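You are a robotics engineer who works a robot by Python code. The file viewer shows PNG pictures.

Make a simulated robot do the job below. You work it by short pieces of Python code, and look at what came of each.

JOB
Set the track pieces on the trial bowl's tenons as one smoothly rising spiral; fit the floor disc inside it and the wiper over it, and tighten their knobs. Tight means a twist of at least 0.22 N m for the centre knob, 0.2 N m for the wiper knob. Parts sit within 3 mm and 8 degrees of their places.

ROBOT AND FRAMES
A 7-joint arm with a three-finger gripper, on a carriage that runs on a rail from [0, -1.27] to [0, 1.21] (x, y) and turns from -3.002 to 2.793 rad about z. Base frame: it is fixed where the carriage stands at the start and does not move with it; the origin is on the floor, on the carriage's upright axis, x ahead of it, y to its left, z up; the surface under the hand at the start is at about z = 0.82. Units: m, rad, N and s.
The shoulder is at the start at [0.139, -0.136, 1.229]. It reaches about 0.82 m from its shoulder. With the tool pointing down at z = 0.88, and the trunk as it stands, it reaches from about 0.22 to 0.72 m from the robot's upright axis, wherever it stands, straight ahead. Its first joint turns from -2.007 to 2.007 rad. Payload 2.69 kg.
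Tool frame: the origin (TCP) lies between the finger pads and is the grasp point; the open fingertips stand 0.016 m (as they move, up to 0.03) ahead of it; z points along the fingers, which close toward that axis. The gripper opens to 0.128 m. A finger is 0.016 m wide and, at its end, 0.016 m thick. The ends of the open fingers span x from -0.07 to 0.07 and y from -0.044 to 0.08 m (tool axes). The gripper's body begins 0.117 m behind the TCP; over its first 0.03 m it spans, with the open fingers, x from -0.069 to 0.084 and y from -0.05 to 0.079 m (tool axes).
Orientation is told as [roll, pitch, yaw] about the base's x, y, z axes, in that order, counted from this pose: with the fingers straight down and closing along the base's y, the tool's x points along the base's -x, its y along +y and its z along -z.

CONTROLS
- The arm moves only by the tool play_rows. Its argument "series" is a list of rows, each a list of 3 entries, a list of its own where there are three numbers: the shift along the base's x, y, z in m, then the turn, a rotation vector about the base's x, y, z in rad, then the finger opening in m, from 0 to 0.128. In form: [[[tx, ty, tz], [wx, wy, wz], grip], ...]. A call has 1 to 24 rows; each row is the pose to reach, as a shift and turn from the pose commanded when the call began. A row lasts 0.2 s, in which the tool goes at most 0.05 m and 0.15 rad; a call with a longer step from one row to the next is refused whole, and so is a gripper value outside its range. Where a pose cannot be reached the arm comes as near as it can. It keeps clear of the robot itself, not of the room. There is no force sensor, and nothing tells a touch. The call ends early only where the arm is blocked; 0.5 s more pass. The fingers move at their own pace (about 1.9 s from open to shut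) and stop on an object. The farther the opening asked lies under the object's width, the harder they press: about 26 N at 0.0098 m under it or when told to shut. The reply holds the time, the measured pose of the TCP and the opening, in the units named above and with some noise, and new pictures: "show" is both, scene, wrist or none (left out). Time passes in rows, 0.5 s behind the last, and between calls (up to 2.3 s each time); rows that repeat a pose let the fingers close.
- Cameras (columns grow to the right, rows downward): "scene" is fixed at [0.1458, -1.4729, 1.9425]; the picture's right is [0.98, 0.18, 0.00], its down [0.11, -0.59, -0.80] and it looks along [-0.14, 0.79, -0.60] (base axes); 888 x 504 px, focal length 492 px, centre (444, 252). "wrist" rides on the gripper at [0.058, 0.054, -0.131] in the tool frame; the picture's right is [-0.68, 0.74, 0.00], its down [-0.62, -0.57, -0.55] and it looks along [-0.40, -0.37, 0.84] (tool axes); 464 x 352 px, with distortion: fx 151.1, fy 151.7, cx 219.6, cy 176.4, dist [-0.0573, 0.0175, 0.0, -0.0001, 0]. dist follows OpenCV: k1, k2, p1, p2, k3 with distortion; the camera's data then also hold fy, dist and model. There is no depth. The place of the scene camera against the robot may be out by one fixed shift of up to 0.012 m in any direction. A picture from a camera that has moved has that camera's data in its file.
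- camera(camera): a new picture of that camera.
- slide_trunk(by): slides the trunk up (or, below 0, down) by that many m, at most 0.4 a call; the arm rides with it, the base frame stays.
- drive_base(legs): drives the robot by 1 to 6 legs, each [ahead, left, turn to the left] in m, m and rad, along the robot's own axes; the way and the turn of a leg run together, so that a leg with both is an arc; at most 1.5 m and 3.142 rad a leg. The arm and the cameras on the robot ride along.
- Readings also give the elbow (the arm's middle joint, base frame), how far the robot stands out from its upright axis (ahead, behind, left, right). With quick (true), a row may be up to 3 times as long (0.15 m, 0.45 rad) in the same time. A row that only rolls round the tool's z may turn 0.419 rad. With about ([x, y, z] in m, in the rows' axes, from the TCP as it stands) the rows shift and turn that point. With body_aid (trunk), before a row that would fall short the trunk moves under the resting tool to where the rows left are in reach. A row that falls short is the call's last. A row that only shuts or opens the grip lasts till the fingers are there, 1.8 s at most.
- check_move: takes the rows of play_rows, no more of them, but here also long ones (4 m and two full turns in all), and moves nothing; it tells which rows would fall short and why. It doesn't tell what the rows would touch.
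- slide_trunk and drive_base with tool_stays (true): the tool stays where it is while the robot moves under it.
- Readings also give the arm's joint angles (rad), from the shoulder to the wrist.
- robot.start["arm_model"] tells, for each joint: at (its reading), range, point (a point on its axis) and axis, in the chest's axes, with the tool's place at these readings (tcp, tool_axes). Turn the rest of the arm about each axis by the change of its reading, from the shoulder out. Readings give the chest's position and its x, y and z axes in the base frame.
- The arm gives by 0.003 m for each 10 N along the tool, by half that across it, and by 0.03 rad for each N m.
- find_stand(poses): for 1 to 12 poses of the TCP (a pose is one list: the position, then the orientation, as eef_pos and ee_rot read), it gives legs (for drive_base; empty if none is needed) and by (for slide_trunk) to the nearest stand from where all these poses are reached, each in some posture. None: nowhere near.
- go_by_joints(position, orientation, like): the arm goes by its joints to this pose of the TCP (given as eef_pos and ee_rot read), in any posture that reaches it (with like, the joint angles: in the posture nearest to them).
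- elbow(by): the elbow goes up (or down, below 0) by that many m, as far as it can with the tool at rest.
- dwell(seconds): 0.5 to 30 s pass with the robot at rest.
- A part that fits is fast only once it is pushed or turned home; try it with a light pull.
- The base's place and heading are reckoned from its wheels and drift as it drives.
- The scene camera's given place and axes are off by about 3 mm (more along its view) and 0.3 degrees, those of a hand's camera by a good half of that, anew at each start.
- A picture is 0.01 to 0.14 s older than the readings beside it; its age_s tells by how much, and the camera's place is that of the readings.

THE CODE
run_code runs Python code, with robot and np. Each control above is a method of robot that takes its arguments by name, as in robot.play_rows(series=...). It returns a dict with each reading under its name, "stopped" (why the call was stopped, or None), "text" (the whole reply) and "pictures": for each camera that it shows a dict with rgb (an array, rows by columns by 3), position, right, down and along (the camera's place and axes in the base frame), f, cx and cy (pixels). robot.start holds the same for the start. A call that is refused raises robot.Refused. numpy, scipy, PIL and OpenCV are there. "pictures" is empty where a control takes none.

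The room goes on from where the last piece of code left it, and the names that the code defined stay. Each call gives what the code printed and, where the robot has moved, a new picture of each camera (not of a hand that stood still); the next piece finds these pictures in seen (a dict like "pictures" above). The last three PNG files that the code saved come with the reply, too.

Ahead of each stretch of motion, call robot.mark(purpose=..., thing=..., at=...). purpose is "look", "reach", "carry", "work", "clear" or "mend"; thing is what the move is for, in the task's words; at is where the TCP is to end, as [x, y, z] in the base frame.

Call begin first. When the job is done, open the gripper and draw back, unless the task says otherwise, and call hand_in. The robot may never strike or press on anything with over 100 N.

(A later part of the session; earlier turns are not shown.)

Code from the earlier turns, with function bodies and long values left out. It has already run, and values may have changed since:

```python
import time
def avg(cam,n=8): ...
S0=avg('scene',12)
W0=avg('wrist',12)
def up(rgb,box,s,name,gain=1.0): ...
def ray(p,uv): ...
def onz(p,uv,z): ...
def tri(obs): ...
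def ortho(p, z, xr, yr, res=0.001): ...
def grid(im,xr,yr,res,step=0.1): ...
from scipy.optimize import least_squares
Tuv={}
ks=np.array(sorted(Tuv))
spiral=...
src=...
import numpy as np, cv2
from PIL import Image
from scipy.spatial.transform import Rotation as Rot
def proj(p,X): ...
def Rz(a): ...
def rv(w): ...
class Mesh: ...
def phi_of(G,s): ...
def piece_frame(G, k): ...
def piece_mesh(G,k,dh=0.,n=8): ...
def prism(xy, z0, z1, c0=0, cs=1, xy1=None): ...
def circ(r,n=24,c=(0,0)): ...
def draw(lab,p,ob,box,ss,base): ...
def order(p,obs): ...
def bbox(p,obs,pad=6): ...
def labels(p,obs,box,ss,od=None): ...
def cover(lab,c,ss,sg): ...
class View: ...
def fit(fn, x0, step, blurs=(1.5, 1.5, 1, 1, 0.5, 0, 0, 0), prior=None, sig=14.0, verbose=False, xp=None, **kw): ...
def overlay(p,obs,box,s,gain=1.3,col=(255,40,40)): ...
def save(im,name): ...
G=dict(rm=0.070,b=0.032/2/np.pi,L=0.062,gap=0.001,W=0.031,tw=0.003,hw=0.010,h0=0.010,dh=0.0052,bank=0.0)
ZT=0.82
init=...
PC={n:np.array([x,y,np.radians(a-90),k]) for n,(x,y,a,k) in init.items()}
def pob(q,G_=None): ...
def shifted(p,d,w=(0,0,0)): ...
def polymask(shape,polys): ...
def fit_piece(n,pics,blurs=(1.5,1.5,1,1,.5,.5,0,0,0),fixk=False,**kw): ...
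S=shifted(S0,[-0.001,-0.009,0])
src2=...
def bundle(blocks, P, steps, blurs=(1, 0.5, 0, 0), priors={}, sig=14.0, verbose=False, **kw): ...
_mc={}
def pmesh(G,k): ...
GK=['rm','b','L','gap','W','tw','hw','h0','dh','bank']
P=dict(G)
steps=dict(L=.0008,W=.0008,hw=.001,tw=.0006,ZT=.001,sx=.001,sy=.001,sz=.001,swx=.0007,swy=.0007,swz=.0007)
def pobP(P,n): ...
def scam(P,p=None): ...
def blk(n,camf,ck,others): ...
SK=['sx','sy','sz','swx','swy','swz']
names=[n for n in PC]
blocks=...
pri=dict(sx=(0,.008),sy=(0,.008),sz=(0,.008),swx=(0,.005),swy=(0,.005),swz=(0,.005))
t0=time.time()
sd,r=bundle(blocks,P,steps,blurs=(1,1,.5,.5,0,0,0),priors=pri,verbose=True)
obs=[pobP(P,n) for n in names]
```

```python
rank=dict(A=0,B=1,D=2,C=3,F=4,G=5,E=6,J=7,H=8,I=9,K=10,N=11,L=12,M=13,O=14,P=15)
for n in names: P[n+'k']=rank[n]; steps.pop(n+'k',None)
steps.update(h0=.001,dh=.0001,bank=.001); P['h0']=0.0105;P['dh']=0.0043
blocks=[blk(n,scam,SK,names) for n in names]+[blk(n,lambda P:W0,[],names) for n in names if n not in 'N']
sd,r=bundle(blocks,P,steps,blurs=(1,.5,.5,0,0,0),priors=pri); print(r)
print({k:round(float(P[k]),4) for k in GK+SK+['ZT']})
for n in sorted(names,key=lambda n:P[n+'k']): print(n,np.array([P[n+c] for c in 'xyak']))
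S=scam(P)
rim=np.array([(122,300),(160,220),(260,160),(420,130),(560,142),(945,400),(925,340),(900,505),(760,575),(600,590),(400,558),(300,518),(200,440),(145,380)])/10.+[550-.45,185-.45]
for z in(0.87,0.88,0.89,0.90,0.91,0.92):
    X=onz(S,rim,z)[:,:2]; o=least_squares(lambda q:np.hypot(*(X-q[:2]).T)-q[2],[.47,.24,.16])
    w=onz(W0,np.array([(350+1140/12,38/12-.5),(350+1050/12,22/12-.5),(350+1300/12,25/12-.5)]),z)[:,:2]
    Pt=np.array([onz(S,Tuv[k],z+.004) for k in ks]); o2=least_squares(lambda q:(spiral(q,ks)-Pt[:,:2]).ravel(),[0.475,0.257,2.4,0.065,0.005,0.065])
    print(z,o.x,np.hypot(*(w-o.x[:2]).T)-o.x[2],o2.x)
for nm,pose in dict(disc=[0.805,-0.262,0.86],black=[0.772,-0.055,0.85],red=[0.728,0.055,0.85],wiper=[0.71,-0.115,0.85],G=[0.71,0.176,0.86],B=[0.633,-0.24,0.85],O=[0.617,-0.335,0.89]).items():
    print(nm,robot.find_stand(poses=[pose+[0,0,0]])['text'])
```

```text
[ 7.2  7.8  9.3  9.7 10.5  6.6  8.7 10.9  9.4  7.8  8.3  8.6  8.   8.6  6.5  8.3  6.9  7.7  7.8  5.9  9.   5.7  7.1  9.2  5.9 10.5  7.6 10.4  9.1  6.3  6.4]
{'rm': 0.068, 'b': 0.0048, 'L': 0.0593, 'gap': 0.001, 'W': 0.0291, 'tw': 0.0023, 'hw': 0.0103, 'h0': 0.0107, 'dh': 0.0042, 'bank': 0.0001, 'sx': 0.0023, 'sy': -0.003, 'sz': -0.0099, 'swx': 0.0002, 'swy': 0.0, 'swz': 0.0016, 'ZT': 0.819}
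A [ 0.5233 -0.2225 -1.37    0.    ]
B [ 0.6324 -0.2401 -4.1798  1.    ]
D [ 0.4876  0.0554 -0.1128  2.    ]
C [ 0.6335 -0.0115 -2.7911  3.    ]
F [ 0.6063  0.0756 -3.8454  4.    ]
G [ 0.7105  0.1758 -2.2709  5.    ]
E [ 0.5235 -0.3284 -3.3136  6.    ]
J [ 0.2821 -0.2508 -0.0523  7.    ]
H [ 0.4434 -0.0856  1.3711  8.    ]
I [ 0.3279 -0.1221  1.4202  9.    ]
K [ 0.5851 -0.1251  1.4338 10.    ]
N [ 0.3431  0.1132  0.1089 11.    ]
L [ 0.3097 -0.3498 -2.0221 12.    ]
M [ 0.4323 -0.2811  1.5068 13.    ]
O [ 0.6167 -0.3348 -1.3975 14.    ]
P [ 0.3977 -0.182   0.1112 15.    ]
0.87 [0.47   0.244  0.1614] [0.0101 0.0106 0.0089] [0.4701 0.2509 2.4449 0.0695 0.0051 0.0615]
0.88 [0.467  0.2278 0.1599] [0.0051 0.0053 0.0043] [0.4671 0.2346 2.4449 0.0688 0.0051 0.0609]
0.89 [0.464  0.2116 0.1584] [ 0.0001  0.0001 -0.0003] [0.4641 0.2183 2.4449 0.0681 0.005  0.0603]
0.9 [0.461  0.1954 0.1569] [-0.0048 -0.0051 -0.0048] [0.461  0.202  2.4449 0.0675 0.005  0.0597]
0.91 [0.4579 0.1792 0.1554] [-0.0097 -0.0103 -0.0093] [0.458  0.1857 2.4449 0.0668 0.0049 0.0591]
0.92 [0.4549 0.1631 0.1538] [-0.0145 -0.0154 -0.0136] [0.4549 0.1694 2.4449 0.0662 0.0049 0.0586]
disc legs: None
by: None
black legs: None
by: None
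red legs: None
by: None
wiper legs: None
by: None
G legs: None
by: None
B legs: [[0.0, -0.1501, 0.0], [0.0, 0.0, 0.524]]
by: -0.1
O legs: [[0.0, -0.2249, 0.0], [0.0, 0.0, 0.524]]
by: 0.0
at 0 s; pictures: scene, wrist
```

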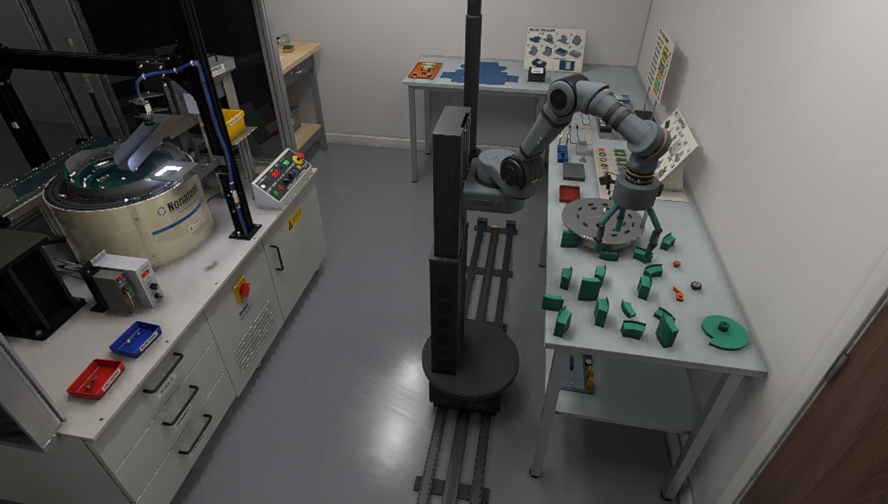

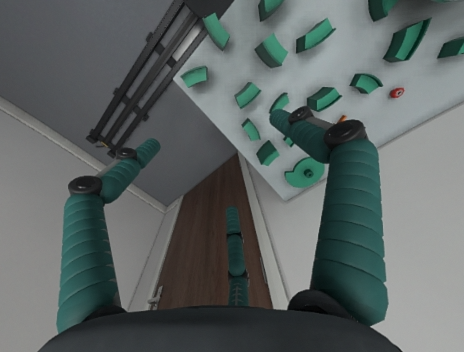

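```python
AM=robot.start['arm_model']; q_at=np.array(AM['at']); JP=np.array(AM['point']); JA=np.array(AM['axis']); JA/=np.linalg.norm(JA,axis=1)[:,None]; JR=np.array(AM['range'])
R0=np.diag([-1.,1,-1])
def fk(q,full=False):
    R=np.eye(3);t=np.zeros(3);pts=[];axs=[]
    for i in range(7):
        pts.append(R@JP[i]+t); axs.append(R@JA[i])
        Ri=rv(JA[i]*(q[i]-q_at[i])); t=t+R@(JP[i]-Ri@JP[i]); R=R@Ri
    x=R@np.array(AM['tcp'])+t; Rt=R@np.array(AM['tool_axes']).T
    return (x,Rt,np.array(pts),np.array(axs)) if full else (x,Rt)
def ik(x,R,q0,chest=(0,0,1.25),head=0.,w=0.002):
    Rh=Rz(head); xc=Rh.T@(np.array(x)-chest); Rc=Rh.T@R
    def f(q):
        a,b=fk(q); return np.r_[a-xc,.2*Rot.from_matrix(b@Rc.T).as_rotvec(),w*(q-q0)]
    o=least_squares(f,np.clip(q0,JR[:,0]+1e-3,JR[:,1]-1e-3),bounds=(JR[:,0],JR[:,1]))
    return o.x,np.linalg.norm(o.fun[:3]),np.linalg.norm(o.fun[3:6])/.2
x0=np.array(robot.start['eef_pos'])
for nm,pose in dict(A=[0.523,-0.222,0.85],disc=[0.805,-0.262,0.86],black=[0.772,-0.055,0.85],red=[0.728,0.055,0.85],wiper=[0.71,-0.115,0.85],G=[0.71,0.176,0.86],B=[0.633,-0.24,0.85],O=[0.617,-0.335,0.89],C=[0.633,-0.01,0.86],post=[0.61,0.17,1.0],t9=[0.42,0.32,0.94],t11=[0.54,0.30,0.96],J=[0.282,-0.25,0.86]).items():
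    r=robot.check_move(series=[[list(np.array(pose)-x0),[0,0,0],0.128]])
    print(nm,r['text']); print('   ',ik(pose,R0,q_at))
print(r.keys())
```

```text
A every row is in reach
    (array([ 0.9489, -0.7001,  1.1351,  1.6788, -0.0952,  0.3796, -0.3453]), np.float64(3.151887453527353e-05), np.float64(0.0003902869878844244))
disc would fall short: row 1 (row 1: the arm is stretched; short by 0.173 m and 0.0 rad; no clear posture reaches the last pose from here; with body_aid the robot looks for a place from which the rows are in reach)
    (array([ 0.3383, -0.0003,  1.6619,  0.2725, -0.2948,  1.0914, -0.633 ]), np.float64(0.044516699470029175), np.float64(0.2750955699285303))
black would fall short: row 1 (row 1: the arm can't take that pose from this posture; short by 0.067 m and 0.0 rad; no clear posture reaches the last pose from here; it does with the tool turned by [0.0, -0.262, 0.0] rad about the base axes; with body_aid the robot looks for a place from which the rows are in reach)
    (array([ 0.0784, -0.0017,  1.6744,  0.2744, -0.3561,  1.2791, -0.433 ]), np.float64(0.0161243870222029), np.float64(0.10657945012859796))
red every row is in reach
    (array([-0.0519, -0.0395,  1.6538,  0.3285, -0.3852,  1.3627, -0.294 ]), np.float64(0.0008339341885742381), np.float64(0.005601552155369127))
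wiper every row is in reach
    (array([ 0.3114, -0.1786,  1.5429,  0.5828, -0.327 ,  1.1922, -0.4601]), np.float64(0.00011749262578443221), np.float64(0.0007117419999727352))
G every row is in reach
    (array([-0.239 , -0.0332,  1.6406,  0.3144, -0.3967,  1.3947, -0.1248]), np.float64(0.0010981876967863108), np.float64(0.007428535260465692))
B every row is in reach
    (array([ 0.6722, -0.3663,  1.3548,  1.0406, -0.228 ,  0.8692, -0.5343]), np.float64(2.4617209403870717e-05), np.float64(9.009901122683976e-05))
O every row is in reach
    (array([ 0.7237, -0.2396,  1.3456,  0.8601, -0.2962,  1.0957, -0.7803]), np.float64(4.488100771482848e-05), np.float64(0.0002226192256531001))
C every row is in reach
    (array([ 0.5305, -0.6878,  1.2314,  1.31  , -0.1794,  0.6971, -0.0229]), np.float64(2.3670097917738817e-05), np.float64(0.0003009992125235732))
post every row is in reach
    (array([ 0.2762, -0.7662,  0.9107,  1.3359, -0.2807,  1.0468,  0.2086]), np.float64(2.129952734727528e-05), np.float64(0.0002658055606384696))
t9 every row is in reach
    (array([ 0.3843, -1.4397,  0.9939,  1.4568, -0.2089,  0.804 ,  0.8452]), np.float64(3.671575688919791e-05), np.float64(0.0005108026580754047))
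t11 every row is in reach
    (array([ 0.1554, -0.9398,  1.0189,  1.2892, -0.2583,  0.9731,  0.5253]), np.float64(2.5910410154757554e-05), np.float64(0.00034545288158254454))
J every row is in reach
    (array([ 1.9323, -1.5767,  1.0093,  2.1347,  0.1637, -0.0019, -0.5184]), np.float64(6.462821171310135e-05), np.float64(0.0007045464981080322))
dict_keys(['stopped', 'text', 'every row is in reach', 'pictures'])
at 0 s; pictures: scene, wrist
```

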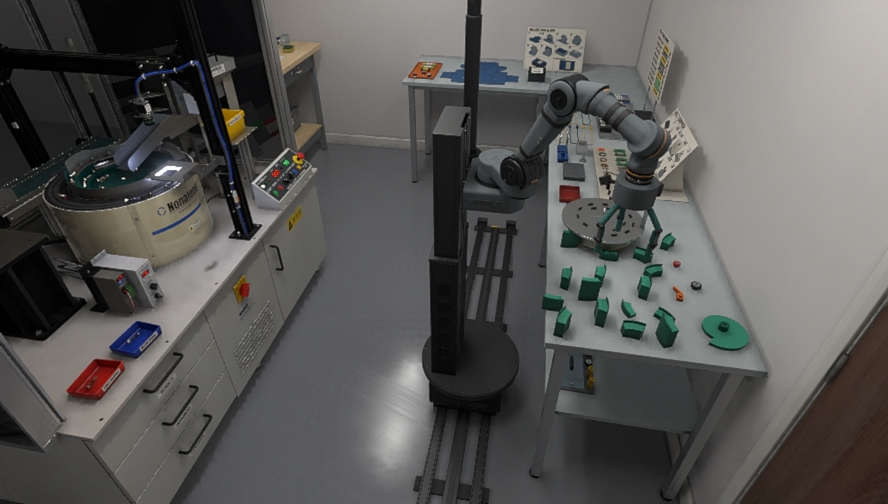

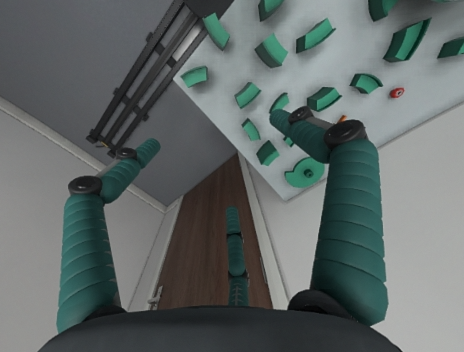

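```python
def Rcam(p): return np.c_[p['right'],p['down'],p['along']]
Rtc=(Rz(-0.0005)@R0).T@Rcam(W0); print(Rtc)
def toolcam(p,pos=np.array([0.058,0.054,-0.131]),R=None):
    R=Rtc if R is None else R
    q=dict(p); q.update(position=np.array(pos),right=R[:,0],down=R[:,1],along=R[:,2]); return q
TW=toolcam(W0)
def onplane(p,uv,ang):
    n=np.array([-np.sin(ang),np.cos(ang),0]); d=ray(p,np.array(uv,float)); t=-(p['position']@n)/(d@n); X=p['position']+t*d
    return np.array([X@[np.cos(ang),np.sin(ang),0],X[2]])
def fplane(p,ang,rr=(0,.13),zr=(-.14,.05),res=.0003,off=0):
    r=np.arange(rr[0],rr[1],res); z=np.arange(zr[0],zr[1],res); n=np.array([-np.sin(ang),np.cos(ang),0])
    X=r[None,:,None]*np.array([np.cos(ang),np.sin(ang),0])+z[:,None,None]*np.array([0,0,1.])+off*n
    uv=proj(p,X).astype(np.float32); im=np.clip(cv2.remap(p['f32'].astype(np.float32),uv[...,0],uv[...,1],cv2.INTER_CUBIC)*1.5,0,255).astype(np.uint8)
    for a in np.arange(rr[0],rr[1],.01):
        for b in np.arange(zr[0],zr[1],.01): cv2.circle(im,(int((a-rr[0])/res),int((b-zr[0])/res)),1,(255,255,0),-1)
    for a in np.arange(rr[0],rr[1],.02): cv2.putText(im,'%d'%round(a*1000),(int((a-rr[0])/res),12),0,.4,(255,0,0),1)
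    for b in np.arange(zr[0],zr[1],.02): cv2.putText(im,'%d'%round(b*1000),(0,int((b-zr[0])/res)+4),0,.4,(255,0,0),1)
    return im
TS=dict(S); Rt=R0; TS.update(position=Rt.T@(S['position']-[0.4155,-0.364,1.1865]),right=Rt.T@S['right'],down=Rt.T@S['down'],along=Rt.T@S['along'])
save(np.hstack([fplane(TW,np.pi/2),fplane(TW,-np.pi/6),fplane(TS,np.radians(210))]),'a.png')
up(S0['f32'],(585,130,685,260),8,'b.png',1.5)
```

```text
[[-0.6757 -0.6167 -0.4039]
 [ 0.7372 -0.565  -0.3705]
 [ 0.0002 -0.548   0.8365]]
at 0 s; pictures: a.png, b.png
```

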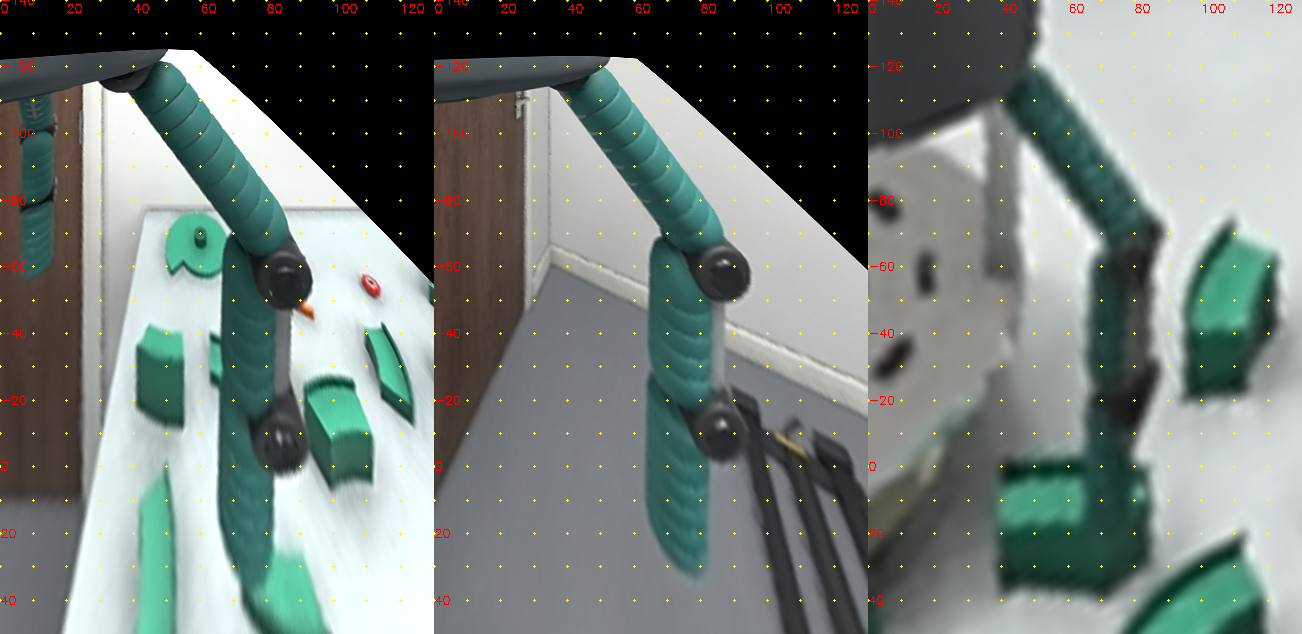

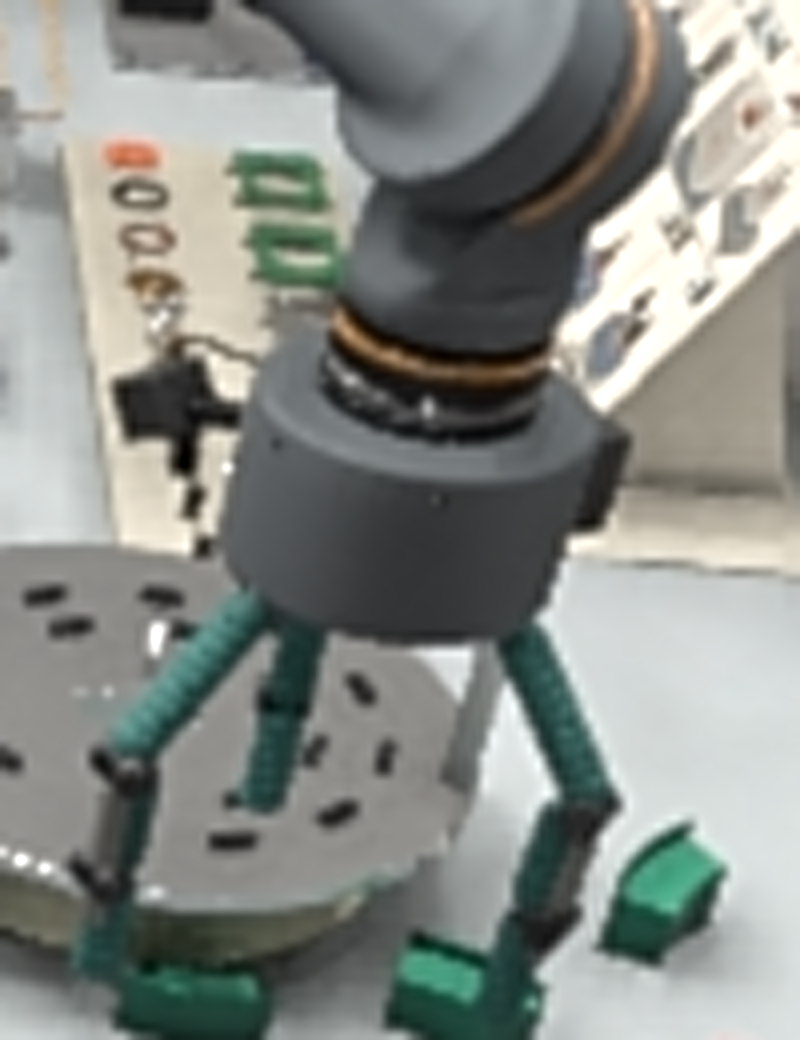

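```python
src3=r'''
def Ryaw(psi): return Rz(psi)@R0
def wrap(a): return (a+np.pi)%(2*np.pi)-np.pi
CMD=dict(p=np.array([0.4155,-0.364,1.1865]),psi=0.,tilt=np.zeros(2),g=0.128)
def Rof(psi,tilt): return rv([tilt[0],tilt[1],0])@Ryaw(psi)
LOG=[]
def state(): return np.r_[CMD['p'],CMD['psi'],CMD['tilt'],CMD['g']]
def wp(p=None,psi=None,tilt=None,g=None,d=None): return dict(p=p,psi=psi,tilt=tilt,g=g,d=d)
def plan(wps,v=0.046,w=0.14,rnd=0.03,vend=None,s0=None):
    S_=[state() if s0 is None else np.array(s0)]
    for q in wps:
        s=S_[-1].copy()
        if q['p'] is not None: s[:3]=q['p']
        if q['d'] is not None: s[:3]+=q['d']
        if q['psi'] is not None: s[3]=q['psi']
        if q['tilt'] is not None: s[4:6]=q['tilt']
        if q['g'] is not None: s[6]=q['g']
        S_.append(s)
    S_=np.array(S_); pts=[S_[0]]
    for i in range(1,len(S_)-1):
        a,b,c=S_[i-1:i+2]; fa=min(.5,rnd/max(1e-9,np.linalg.norm(b[:3]-a[:3]))); fc=min(.5,rnd/max(1e-9,np.linalg.norm(c[:3]-b[:3])))
        A=b+(a-b)*fa; C=b+(c-b)*fc
        pts+=list(np.linspace(pts[-1],A,60)[1:]); t=np.linspace(0,1,30)[1:,None]; pts+=list((1-t)**2*A+2*t*(1-t)*b+t*t*C)
    pts+=list(np.linspace(pts[-1],S_[-1],60)[1:]); pts=np.array(pts); D=np.diff(pts,axis=0)
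    c=np.maximum.reduce([np.linalg.norm(D[:,:3],axis=1)/v,np.linalg.norm(D[:,3:6],axis=1)/w,np.abs(D[:,6])/0.016])+1e-9
    c=np.r_[0,np.cumsum(c)]; T=c[-1]
    n=max(1,int(np.ceil(T+(1.0 if T>1 else 0)))); sp=np.ones(n)
    if n>2: sp[0]=sp[-1]=.5
    u=np.cumsum(sp)/sp.sum()*T
    return np.stack([np.interp(u,c,pts[:,j]) for j in range(7)],-1)
def torows(St,s0=None):
    s0=state() if s0 is None else s0; Ra=Rof(s0[3],s0[4:6]); rows=[]
    for s in St:
        w=Rot.from_matrix(Rof(s[3],s[4:6])@Ra.T).as_rotvec()
        if abs(s[3]-s0[3])>2.5 and w[2]*(s[3]-s0[3])<0: w=w*(1-2*np.pi/np.linalg.norm(w))
        rows.append([[round(float(x),5) for x in s[:3]-s0[:3]],[round(float(x),5) for x in w],round(float(np.clip(s[6],0,.128)),5)])
    return rows
def setcmd(s): CMD.update(p=np.array(s[:3]),psi=float(s[3]),tilt=np.array(s[4:6]),g=float(s[6]))
def Rmeas(r): return Rot.from_euler('xyz',r['ee_rot']).as_matrix()@R0
def report(r):
    dp=(np.array(r['eef_pos'])-CMD['p'])*1000; dw=Rot.from_matrix(Rmeas(r)@Rof(CMD['psi'],CMD['tilt']).T).as_rotvec()
    print('t %.1f cmd %s psi %.3f | meas-cmd mm %s rot %s open %.4f q %s %s'%(r['time_s'],CMD['p'],CMD['psi'],dp.round(1),dw.round(3),r['opening'],r['joint angles'],r['stopped'] or ''))
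def play(St,quiet=False,**kw):
    global LAST
    St=np.array(St); nch=int(np.ceil(len(St)/24))
    for ch in np.array_split(St,nch):
        r=robot.play_rows(series=torows(ch),**kw); setcmd(ch[-1]); LAST=r; LOG.append((state(),{k:v for k,v in r.items() if k!='pictures'}))
        if not quiet: report(r)
        if r['stopped'] or 'short' in r['text']: print(r['text']); raise RuntimeError('stopped')
    return r
def go(*wps,**kw): return play(plan(wps,**kw))
def chk(St):
    St=np.array(St); ix=np.unique(np.round(np.linspace(0,len(St)-1,min(24,len(St)))).astype(int))
    return robot.check_move(series=torows(St[ix]))['text']
def grip(g):
    s=state(); s[6]=g; return play([s])
PICS=[]
def snap(n=5,cam='wrist'):
    ims=[]
    for i in range(n):
        p=robot.camera(camera=cam)['pictures'][cam]; ims.append(p['rgb'].astype(np.float32))
    q=dict(p); q['f32']=np.mean(ims,0); q['rgb']=np.clip(q['f32']+.5,0,255).astype(np.uint8)
    q['cmd']=state(); q['meas']=LOG[-1][1]; q['cam']=cam; PICS.append(q); return q
def grasp_geom(G,k,ds=0.):
    # TCP in the piece's frame, yaw offset, opening; one finger inside, two outside
    o,a=piece_frame(G,k); R=Rz(a)[:2,:2]; ph=np.linspace(-1,1,2001)*.9+phi_of(G,(k+.5)*G['L'])
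    def curve(off): r=G['rm']+G['b']*ph+off; return (np.c_[r*np.cos(-ph),r*np.sin(-ph)]-o[:2])@R
    ci,co=curve(-G['W']/2),curve(G['W']/2)
    rc=G['rm']+G['b']*ph[1000]; da=np.arctan(G['b']/rc)+ds/rc
    def f(x):
        out=[]
        for j in range(3):
            an=np.pi/2+da+j*2*np.pi/3; c=x[:2]+x[2]*np.array([np.cos(an),np.sin(an)])
            out.append(np.hypot(*((ci if j==0 else co)-c).T).min()-0.008)
        return out+[ (x[0]+x[1]*np.tan(da)+ds)]
    x=least_squares(f,[0,-.005,.03],diff_step=1e-3,x_scale=.01).x
    return x[:2],da,2*(x[2]-.008)
'''
exec(src3)
for k in (0,1,5,10,15): print(k,grasp_geom(P,k))
def grasp_pose(P,n,beta):
    xy,da,op=grasp_geom(P,P[n+'k']); a=P[n+'a']
    return np.array([P[n+'x'],P[n+'y']])+Rz(a)[:2,:2]@xy, a+da+np.radians(beta-90), op
xy,psi,op=grasp_pose(P,'A',210); print(xy,psi,op)
St=plan([wp([*xy,0.95],psi,g=0.064)]); print(len(St),chk(St))
robot.mark(purpose='reach',thing='lowest track piece',at=[*map(float,xy),0.851])
play(St)
W1=snap(); S1=snap(8,'scene')
print(Rof(CMD['psi'],CMD['tilt']).T@(W1['position']-CMD['p']), Rmeas(LAST).T@(W1['position']-LAST['eef_pos']))
print(Rmeas(LAST).T@Rcam(W1))
obs=[pobP(P,n) for n in names]
save(overlay(W1,obs,(0,0,464,352),3),'a.png'); up(S1['f32'],(550,165,690,270),10,'b.png',1.4)
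```

```text
0 (array([ 0.0004, -0.0054]), np.float64(0.06805443147198573), np.float64(0.0397626076725687))
1 (array([ 0.0003, -0.0054]), np.float64(0.06444827563650984), np.float64(0.03992883391969067))
5 (array([ 0.0003, -0.0057]), np.float64(0.05422368100529718), np.float64(0.040426878772715176))
10 (array([ 0.0003, -0.0059]), np.float64(0.04640849175219801), np.float64(0.040837868971177714))
15 (array([ 0.0002, -0.006 ]), np.float64(0.041221725023977786), np.float64(0.041127435413098795))
[ 0.5181 -0.2239] 0.7924538218805541 0.0397626076725687
8 every row is in reach
t 2.1 cmd [ 0.5181 -0.2239  0.95  ] psi 0.792 | meas-cmd mm [ 0.2 -0.2 -0.5] rot [-0.     0.001 -0.002] open 0.0642 q [0.874, -0.593, 0.817, 1.841, -0.147, 0.562, -1.213] 
[ 0.0571  0.0539 -0.1321] [ 0.0574  0.0542 -0.1325]
[[-0.6768 -0.6149 -0.4049]
 [ 0.7363 -0.5652 -0.3721]
 [-0.     -0.5499  0.8352]]
at 2 s; pictures: scene, wrist, a.png, b.png
```

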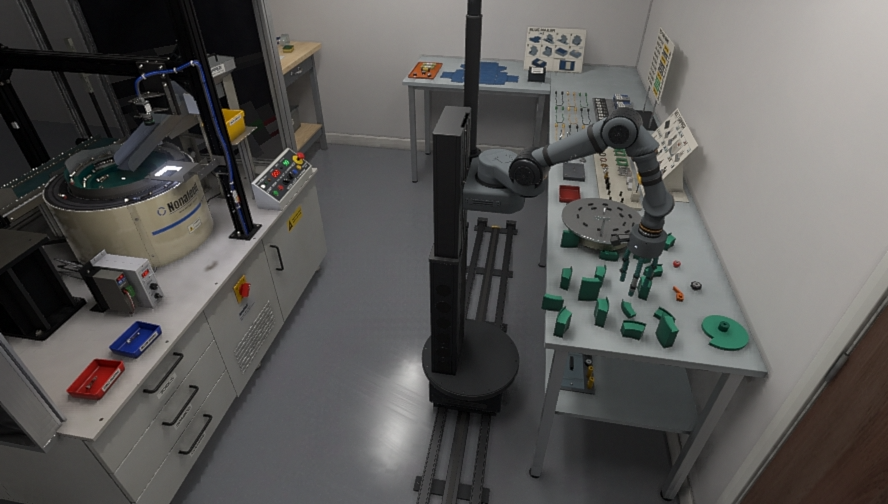

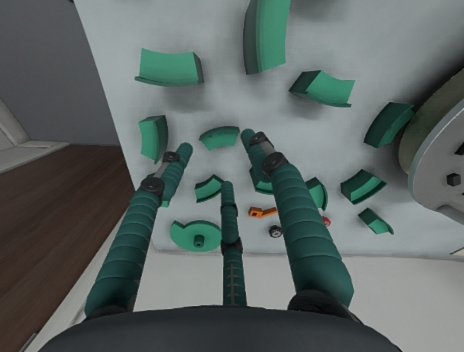

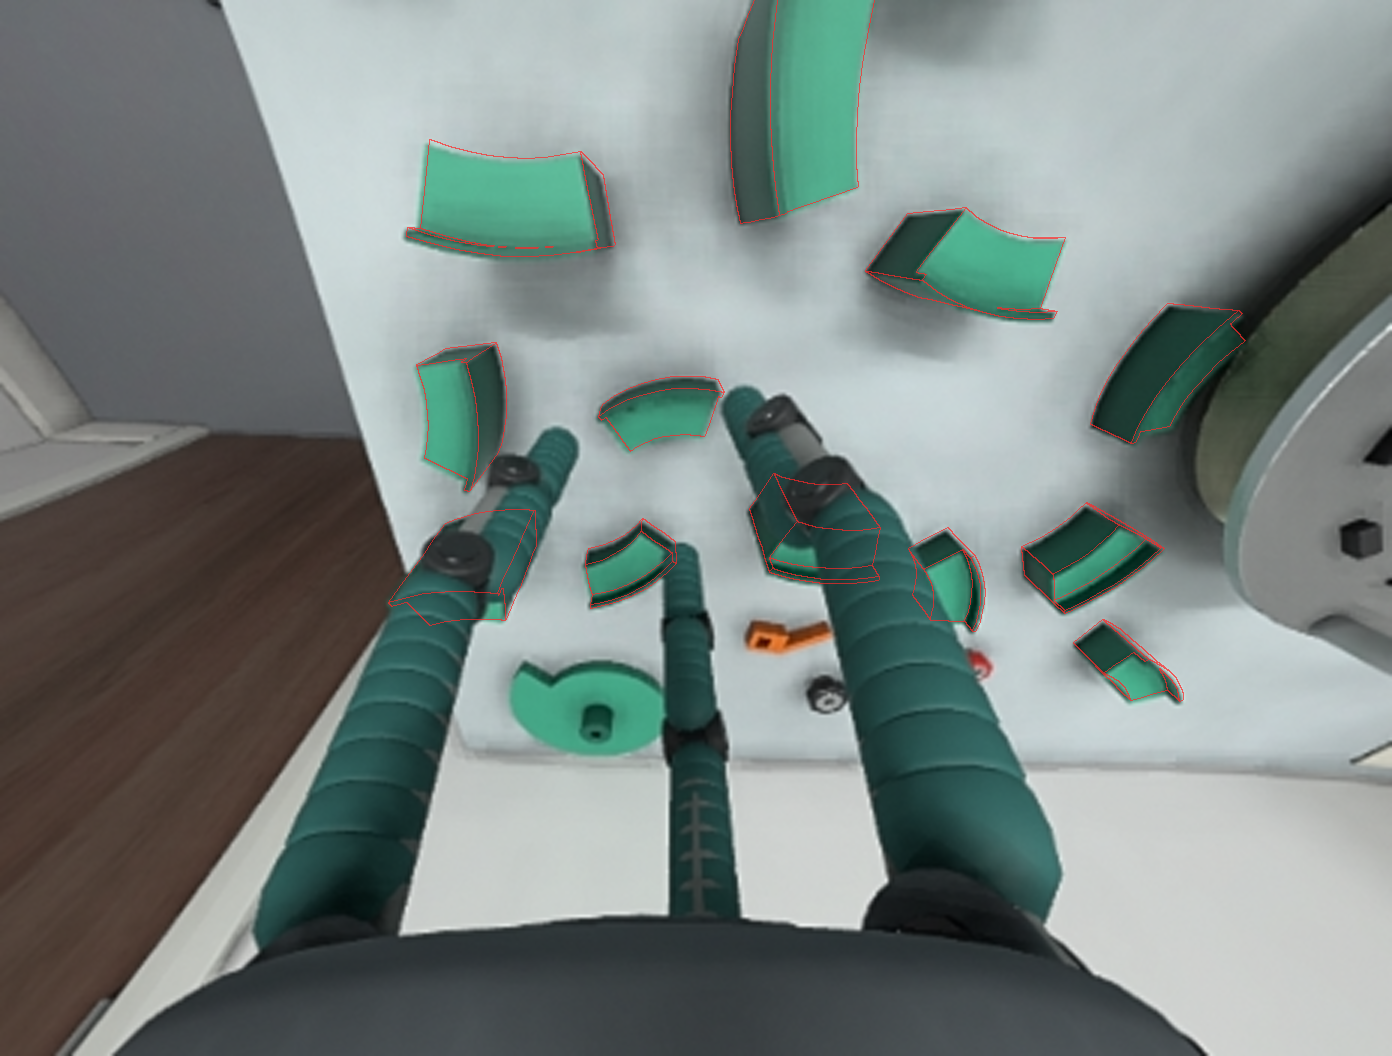

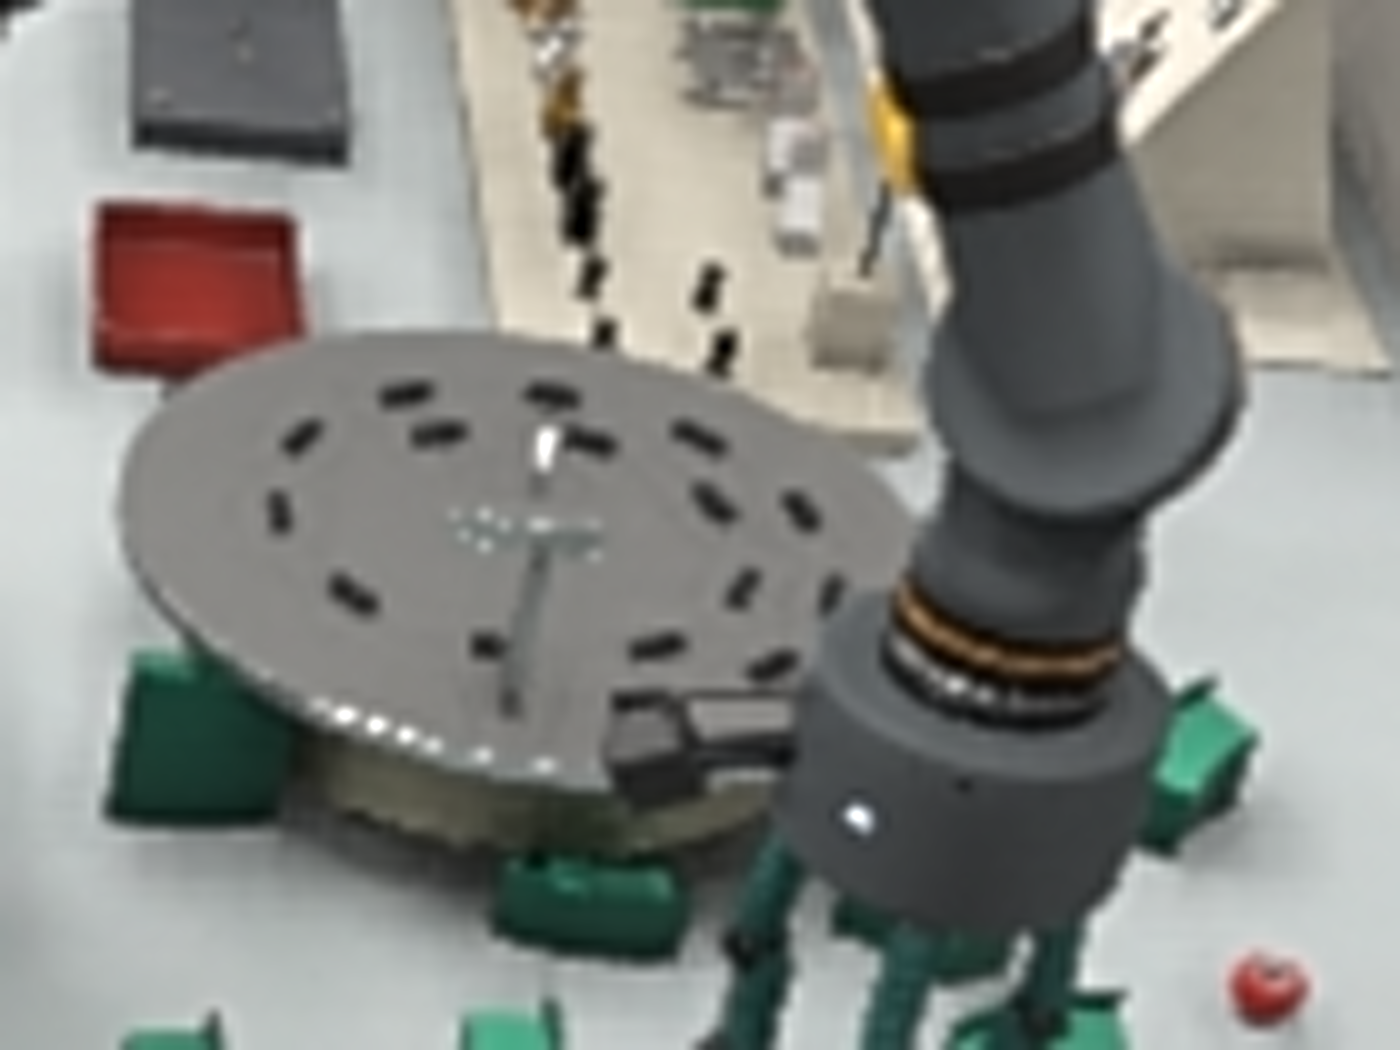

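```python
def stretch(im,box,s,lo,hi):
    x0,y0,x1,y1=box; a=cv2.resize(im[y0:y1,x0:x1].astype(np.float32),None,fx=s,fy=s,interpolation=cv2.INTER_CUBIC)
    return np.clip((a-lo)/(hi-lo)*255,0,255).astype(np.uint8)
save(np.vstack([stretch(S1['f32'],(560,195,655,250),12,70,125),stretch(S0['f32'],(560,195,655,250),12,70,125)]),'a.png')
save(stretch(W1['f32'],(364,50,464,270),6,0,190),'b.png')
save(stretch(W1['f32'],(160,110,340,260),8,0,190),'c.png')
```

```text
at 2 s; pictures: a.png, b.png, c.png
```

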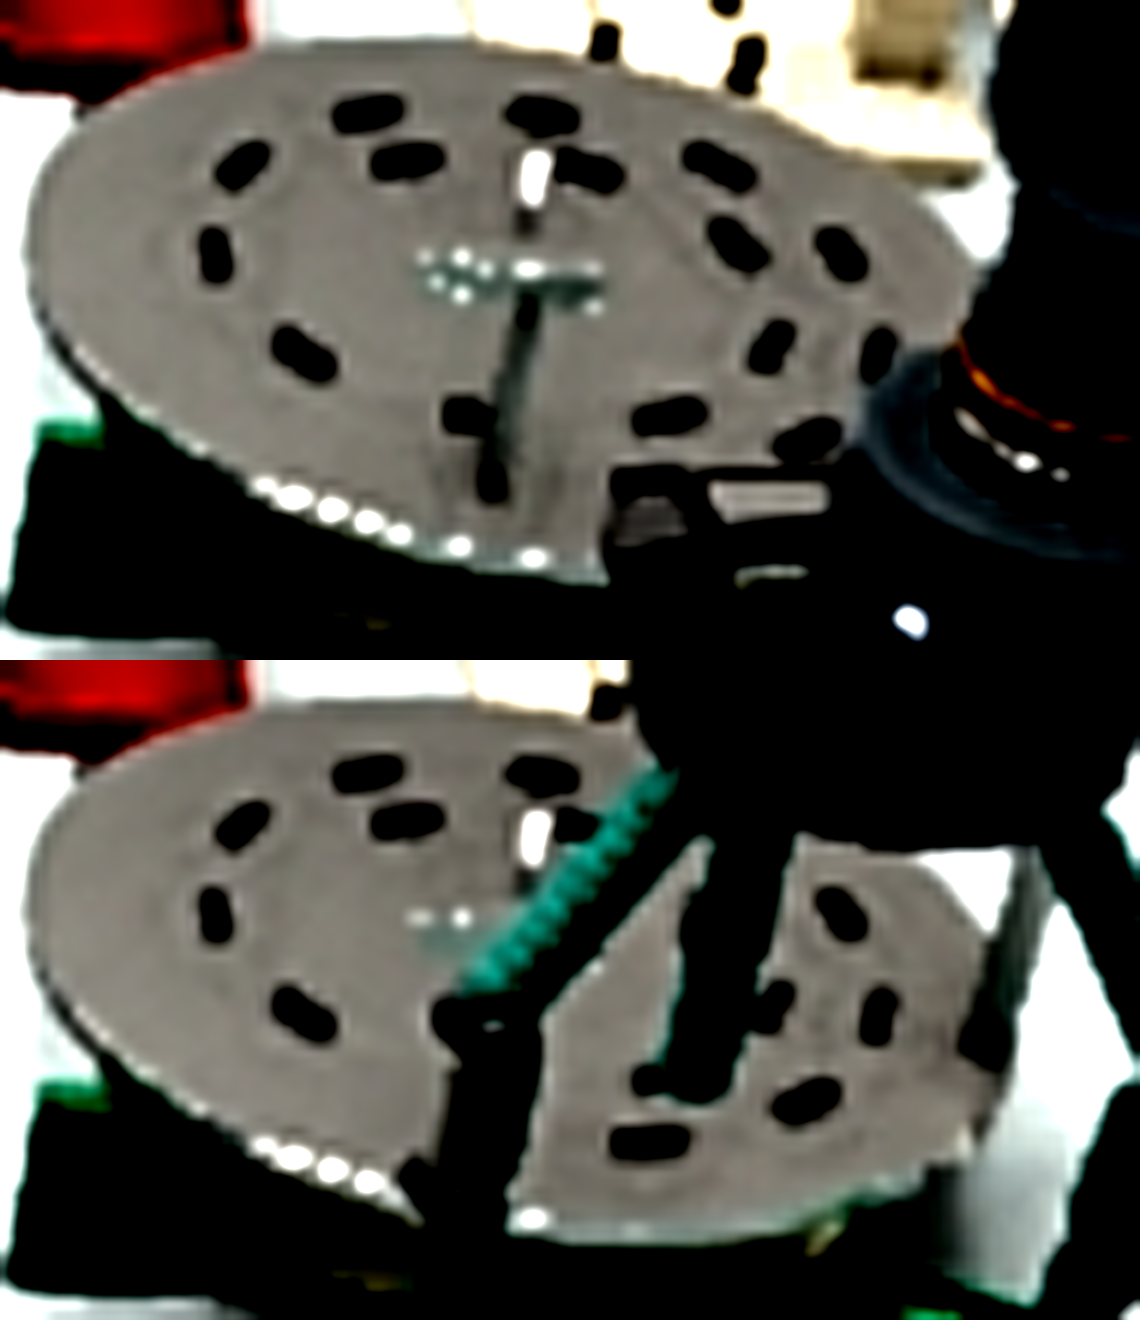

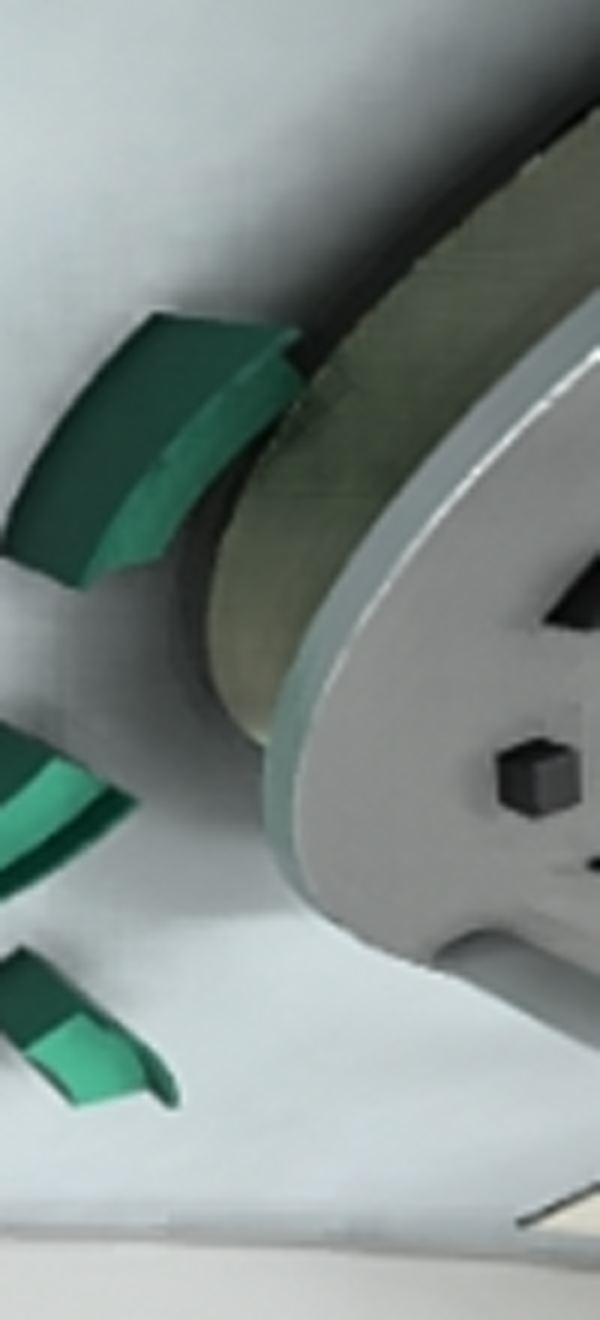

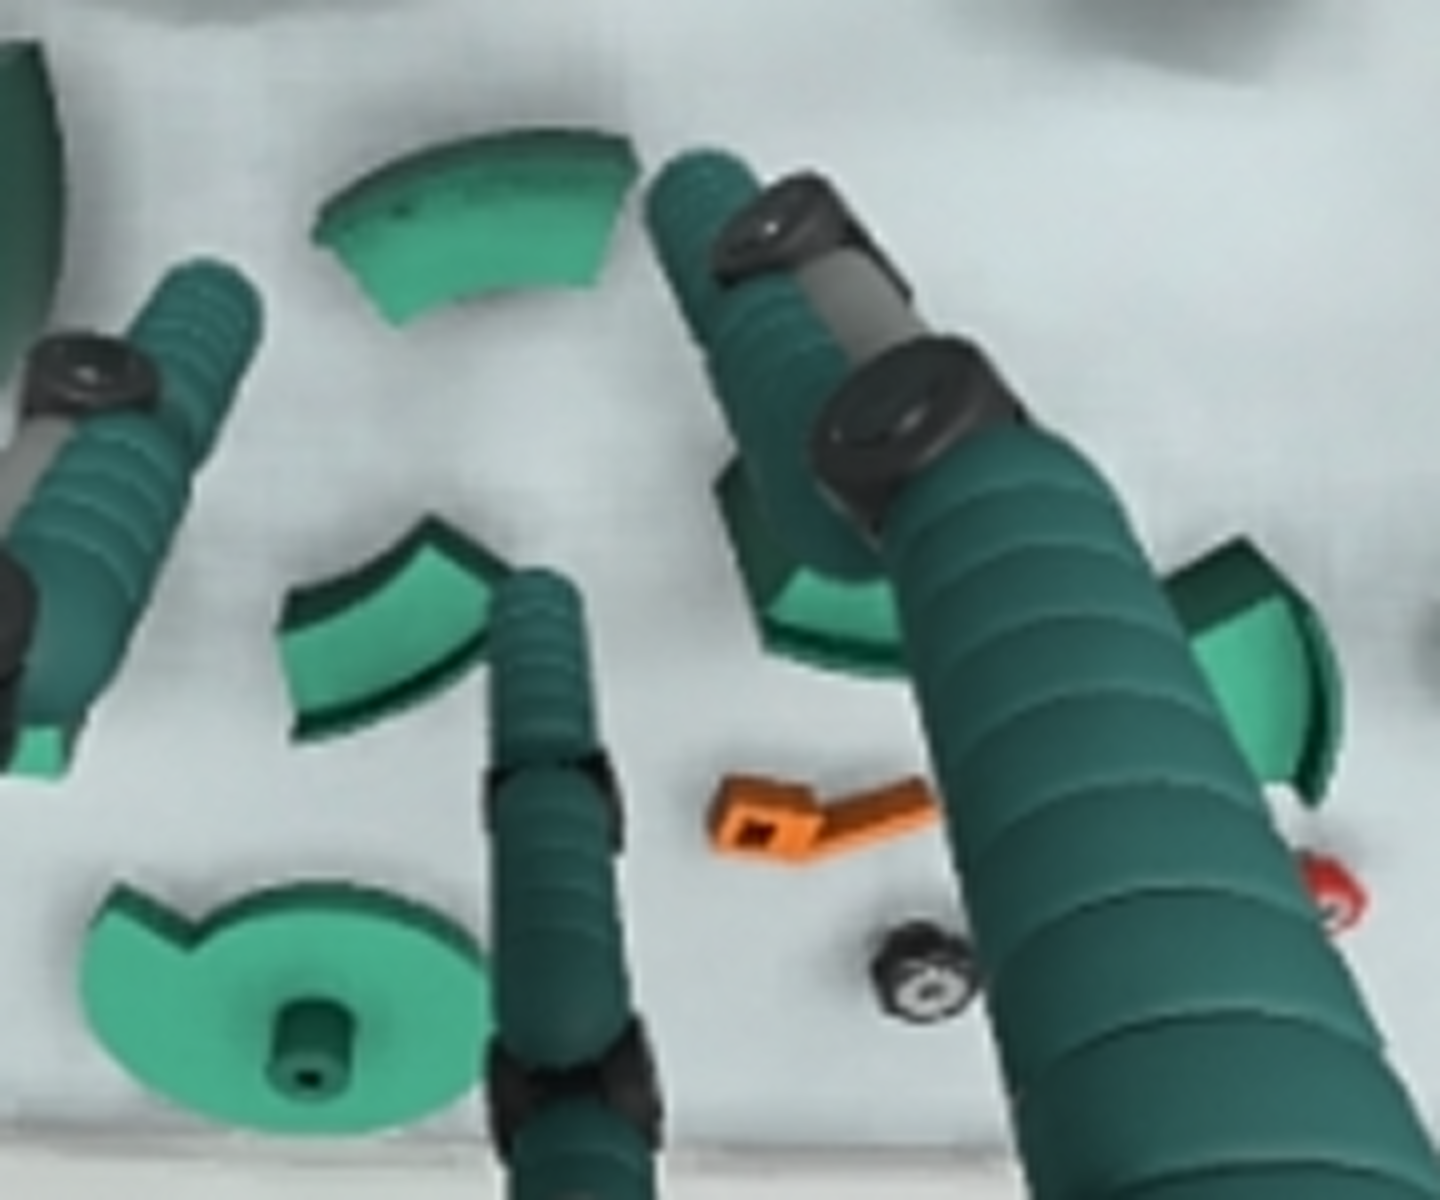

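```python
src4=r'''
_sp=np.random.RandomState(0).randn(260,3); _sp/=np.linalg.norm(_sp,axis=1)[:,None]
def tipz(o): return 0.030-(0.07-np.sqrt(0.07**2-(o/2-0.022)**2))
def finger_caps(o):
    # capsules (a,b,r) in the tool frame
    out=[]; rp=o/2+0.008; tz=tipz(o)
    for an in np.radians([90,-30,210]):
        e=np.array([np.cos(an),np.sin(an),0]); n=np.array([-e[1],e[0],0]); Z=np.array([0,0,1.])
        f=lambda r,z,s=0: r*e+z*Z+s*n
        out+=[(f(rp,tz-.008),f(rp,tz-.078),.008),(f(rp+.008,tz-.036,-.004),f(rp+.008,tz-.036,.004),.0085),(f(rp+.008,tz-.080,-.004),f(rp+.008,tz-.080,.004),.009),
              (f(rp+.008,tz-.036),f(rp+.008,tz-.080),.006),(f(rp+.005,tz-.083),f(.038,-.120),.0095)]
    return out
HE=dict(t=np.array([0.058,0.054,-0.131]),R=Rtc.copy())
def fmask(p,o,grow=0.001):
    T=toolcam(p,HE['t'],HE['R']); m=np.ones((352,464),np.uint8)
    for a,b,r in finger_caps(o):
        for t in np.linspace(0,.75,4):
            X=np.vstack([a+(b-a)*t+_sp*(r+grow),a+(b-a)*(t+.25)+_sp*(r+grow)])
            cv2.fillConvexPoly(m,cv2.convexHull(np.round(proj(T,X)*8).astype(np.int32)),0,cv2.LINE_8,3)
    cv2.fillPoly(m,[np.array([(30,352),(80,315),(150,305),(280,300),(290,286),(340,295),(375,325),(400,352)])],0)
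    return m
'''
exec(src4)
W1['mask']=fmask(W1,0.064,0)
save(overlay(W1,[],(70,110,370,352),5,1.6),'a.png')
```

```text
at 2 s; pictures: a.png
```

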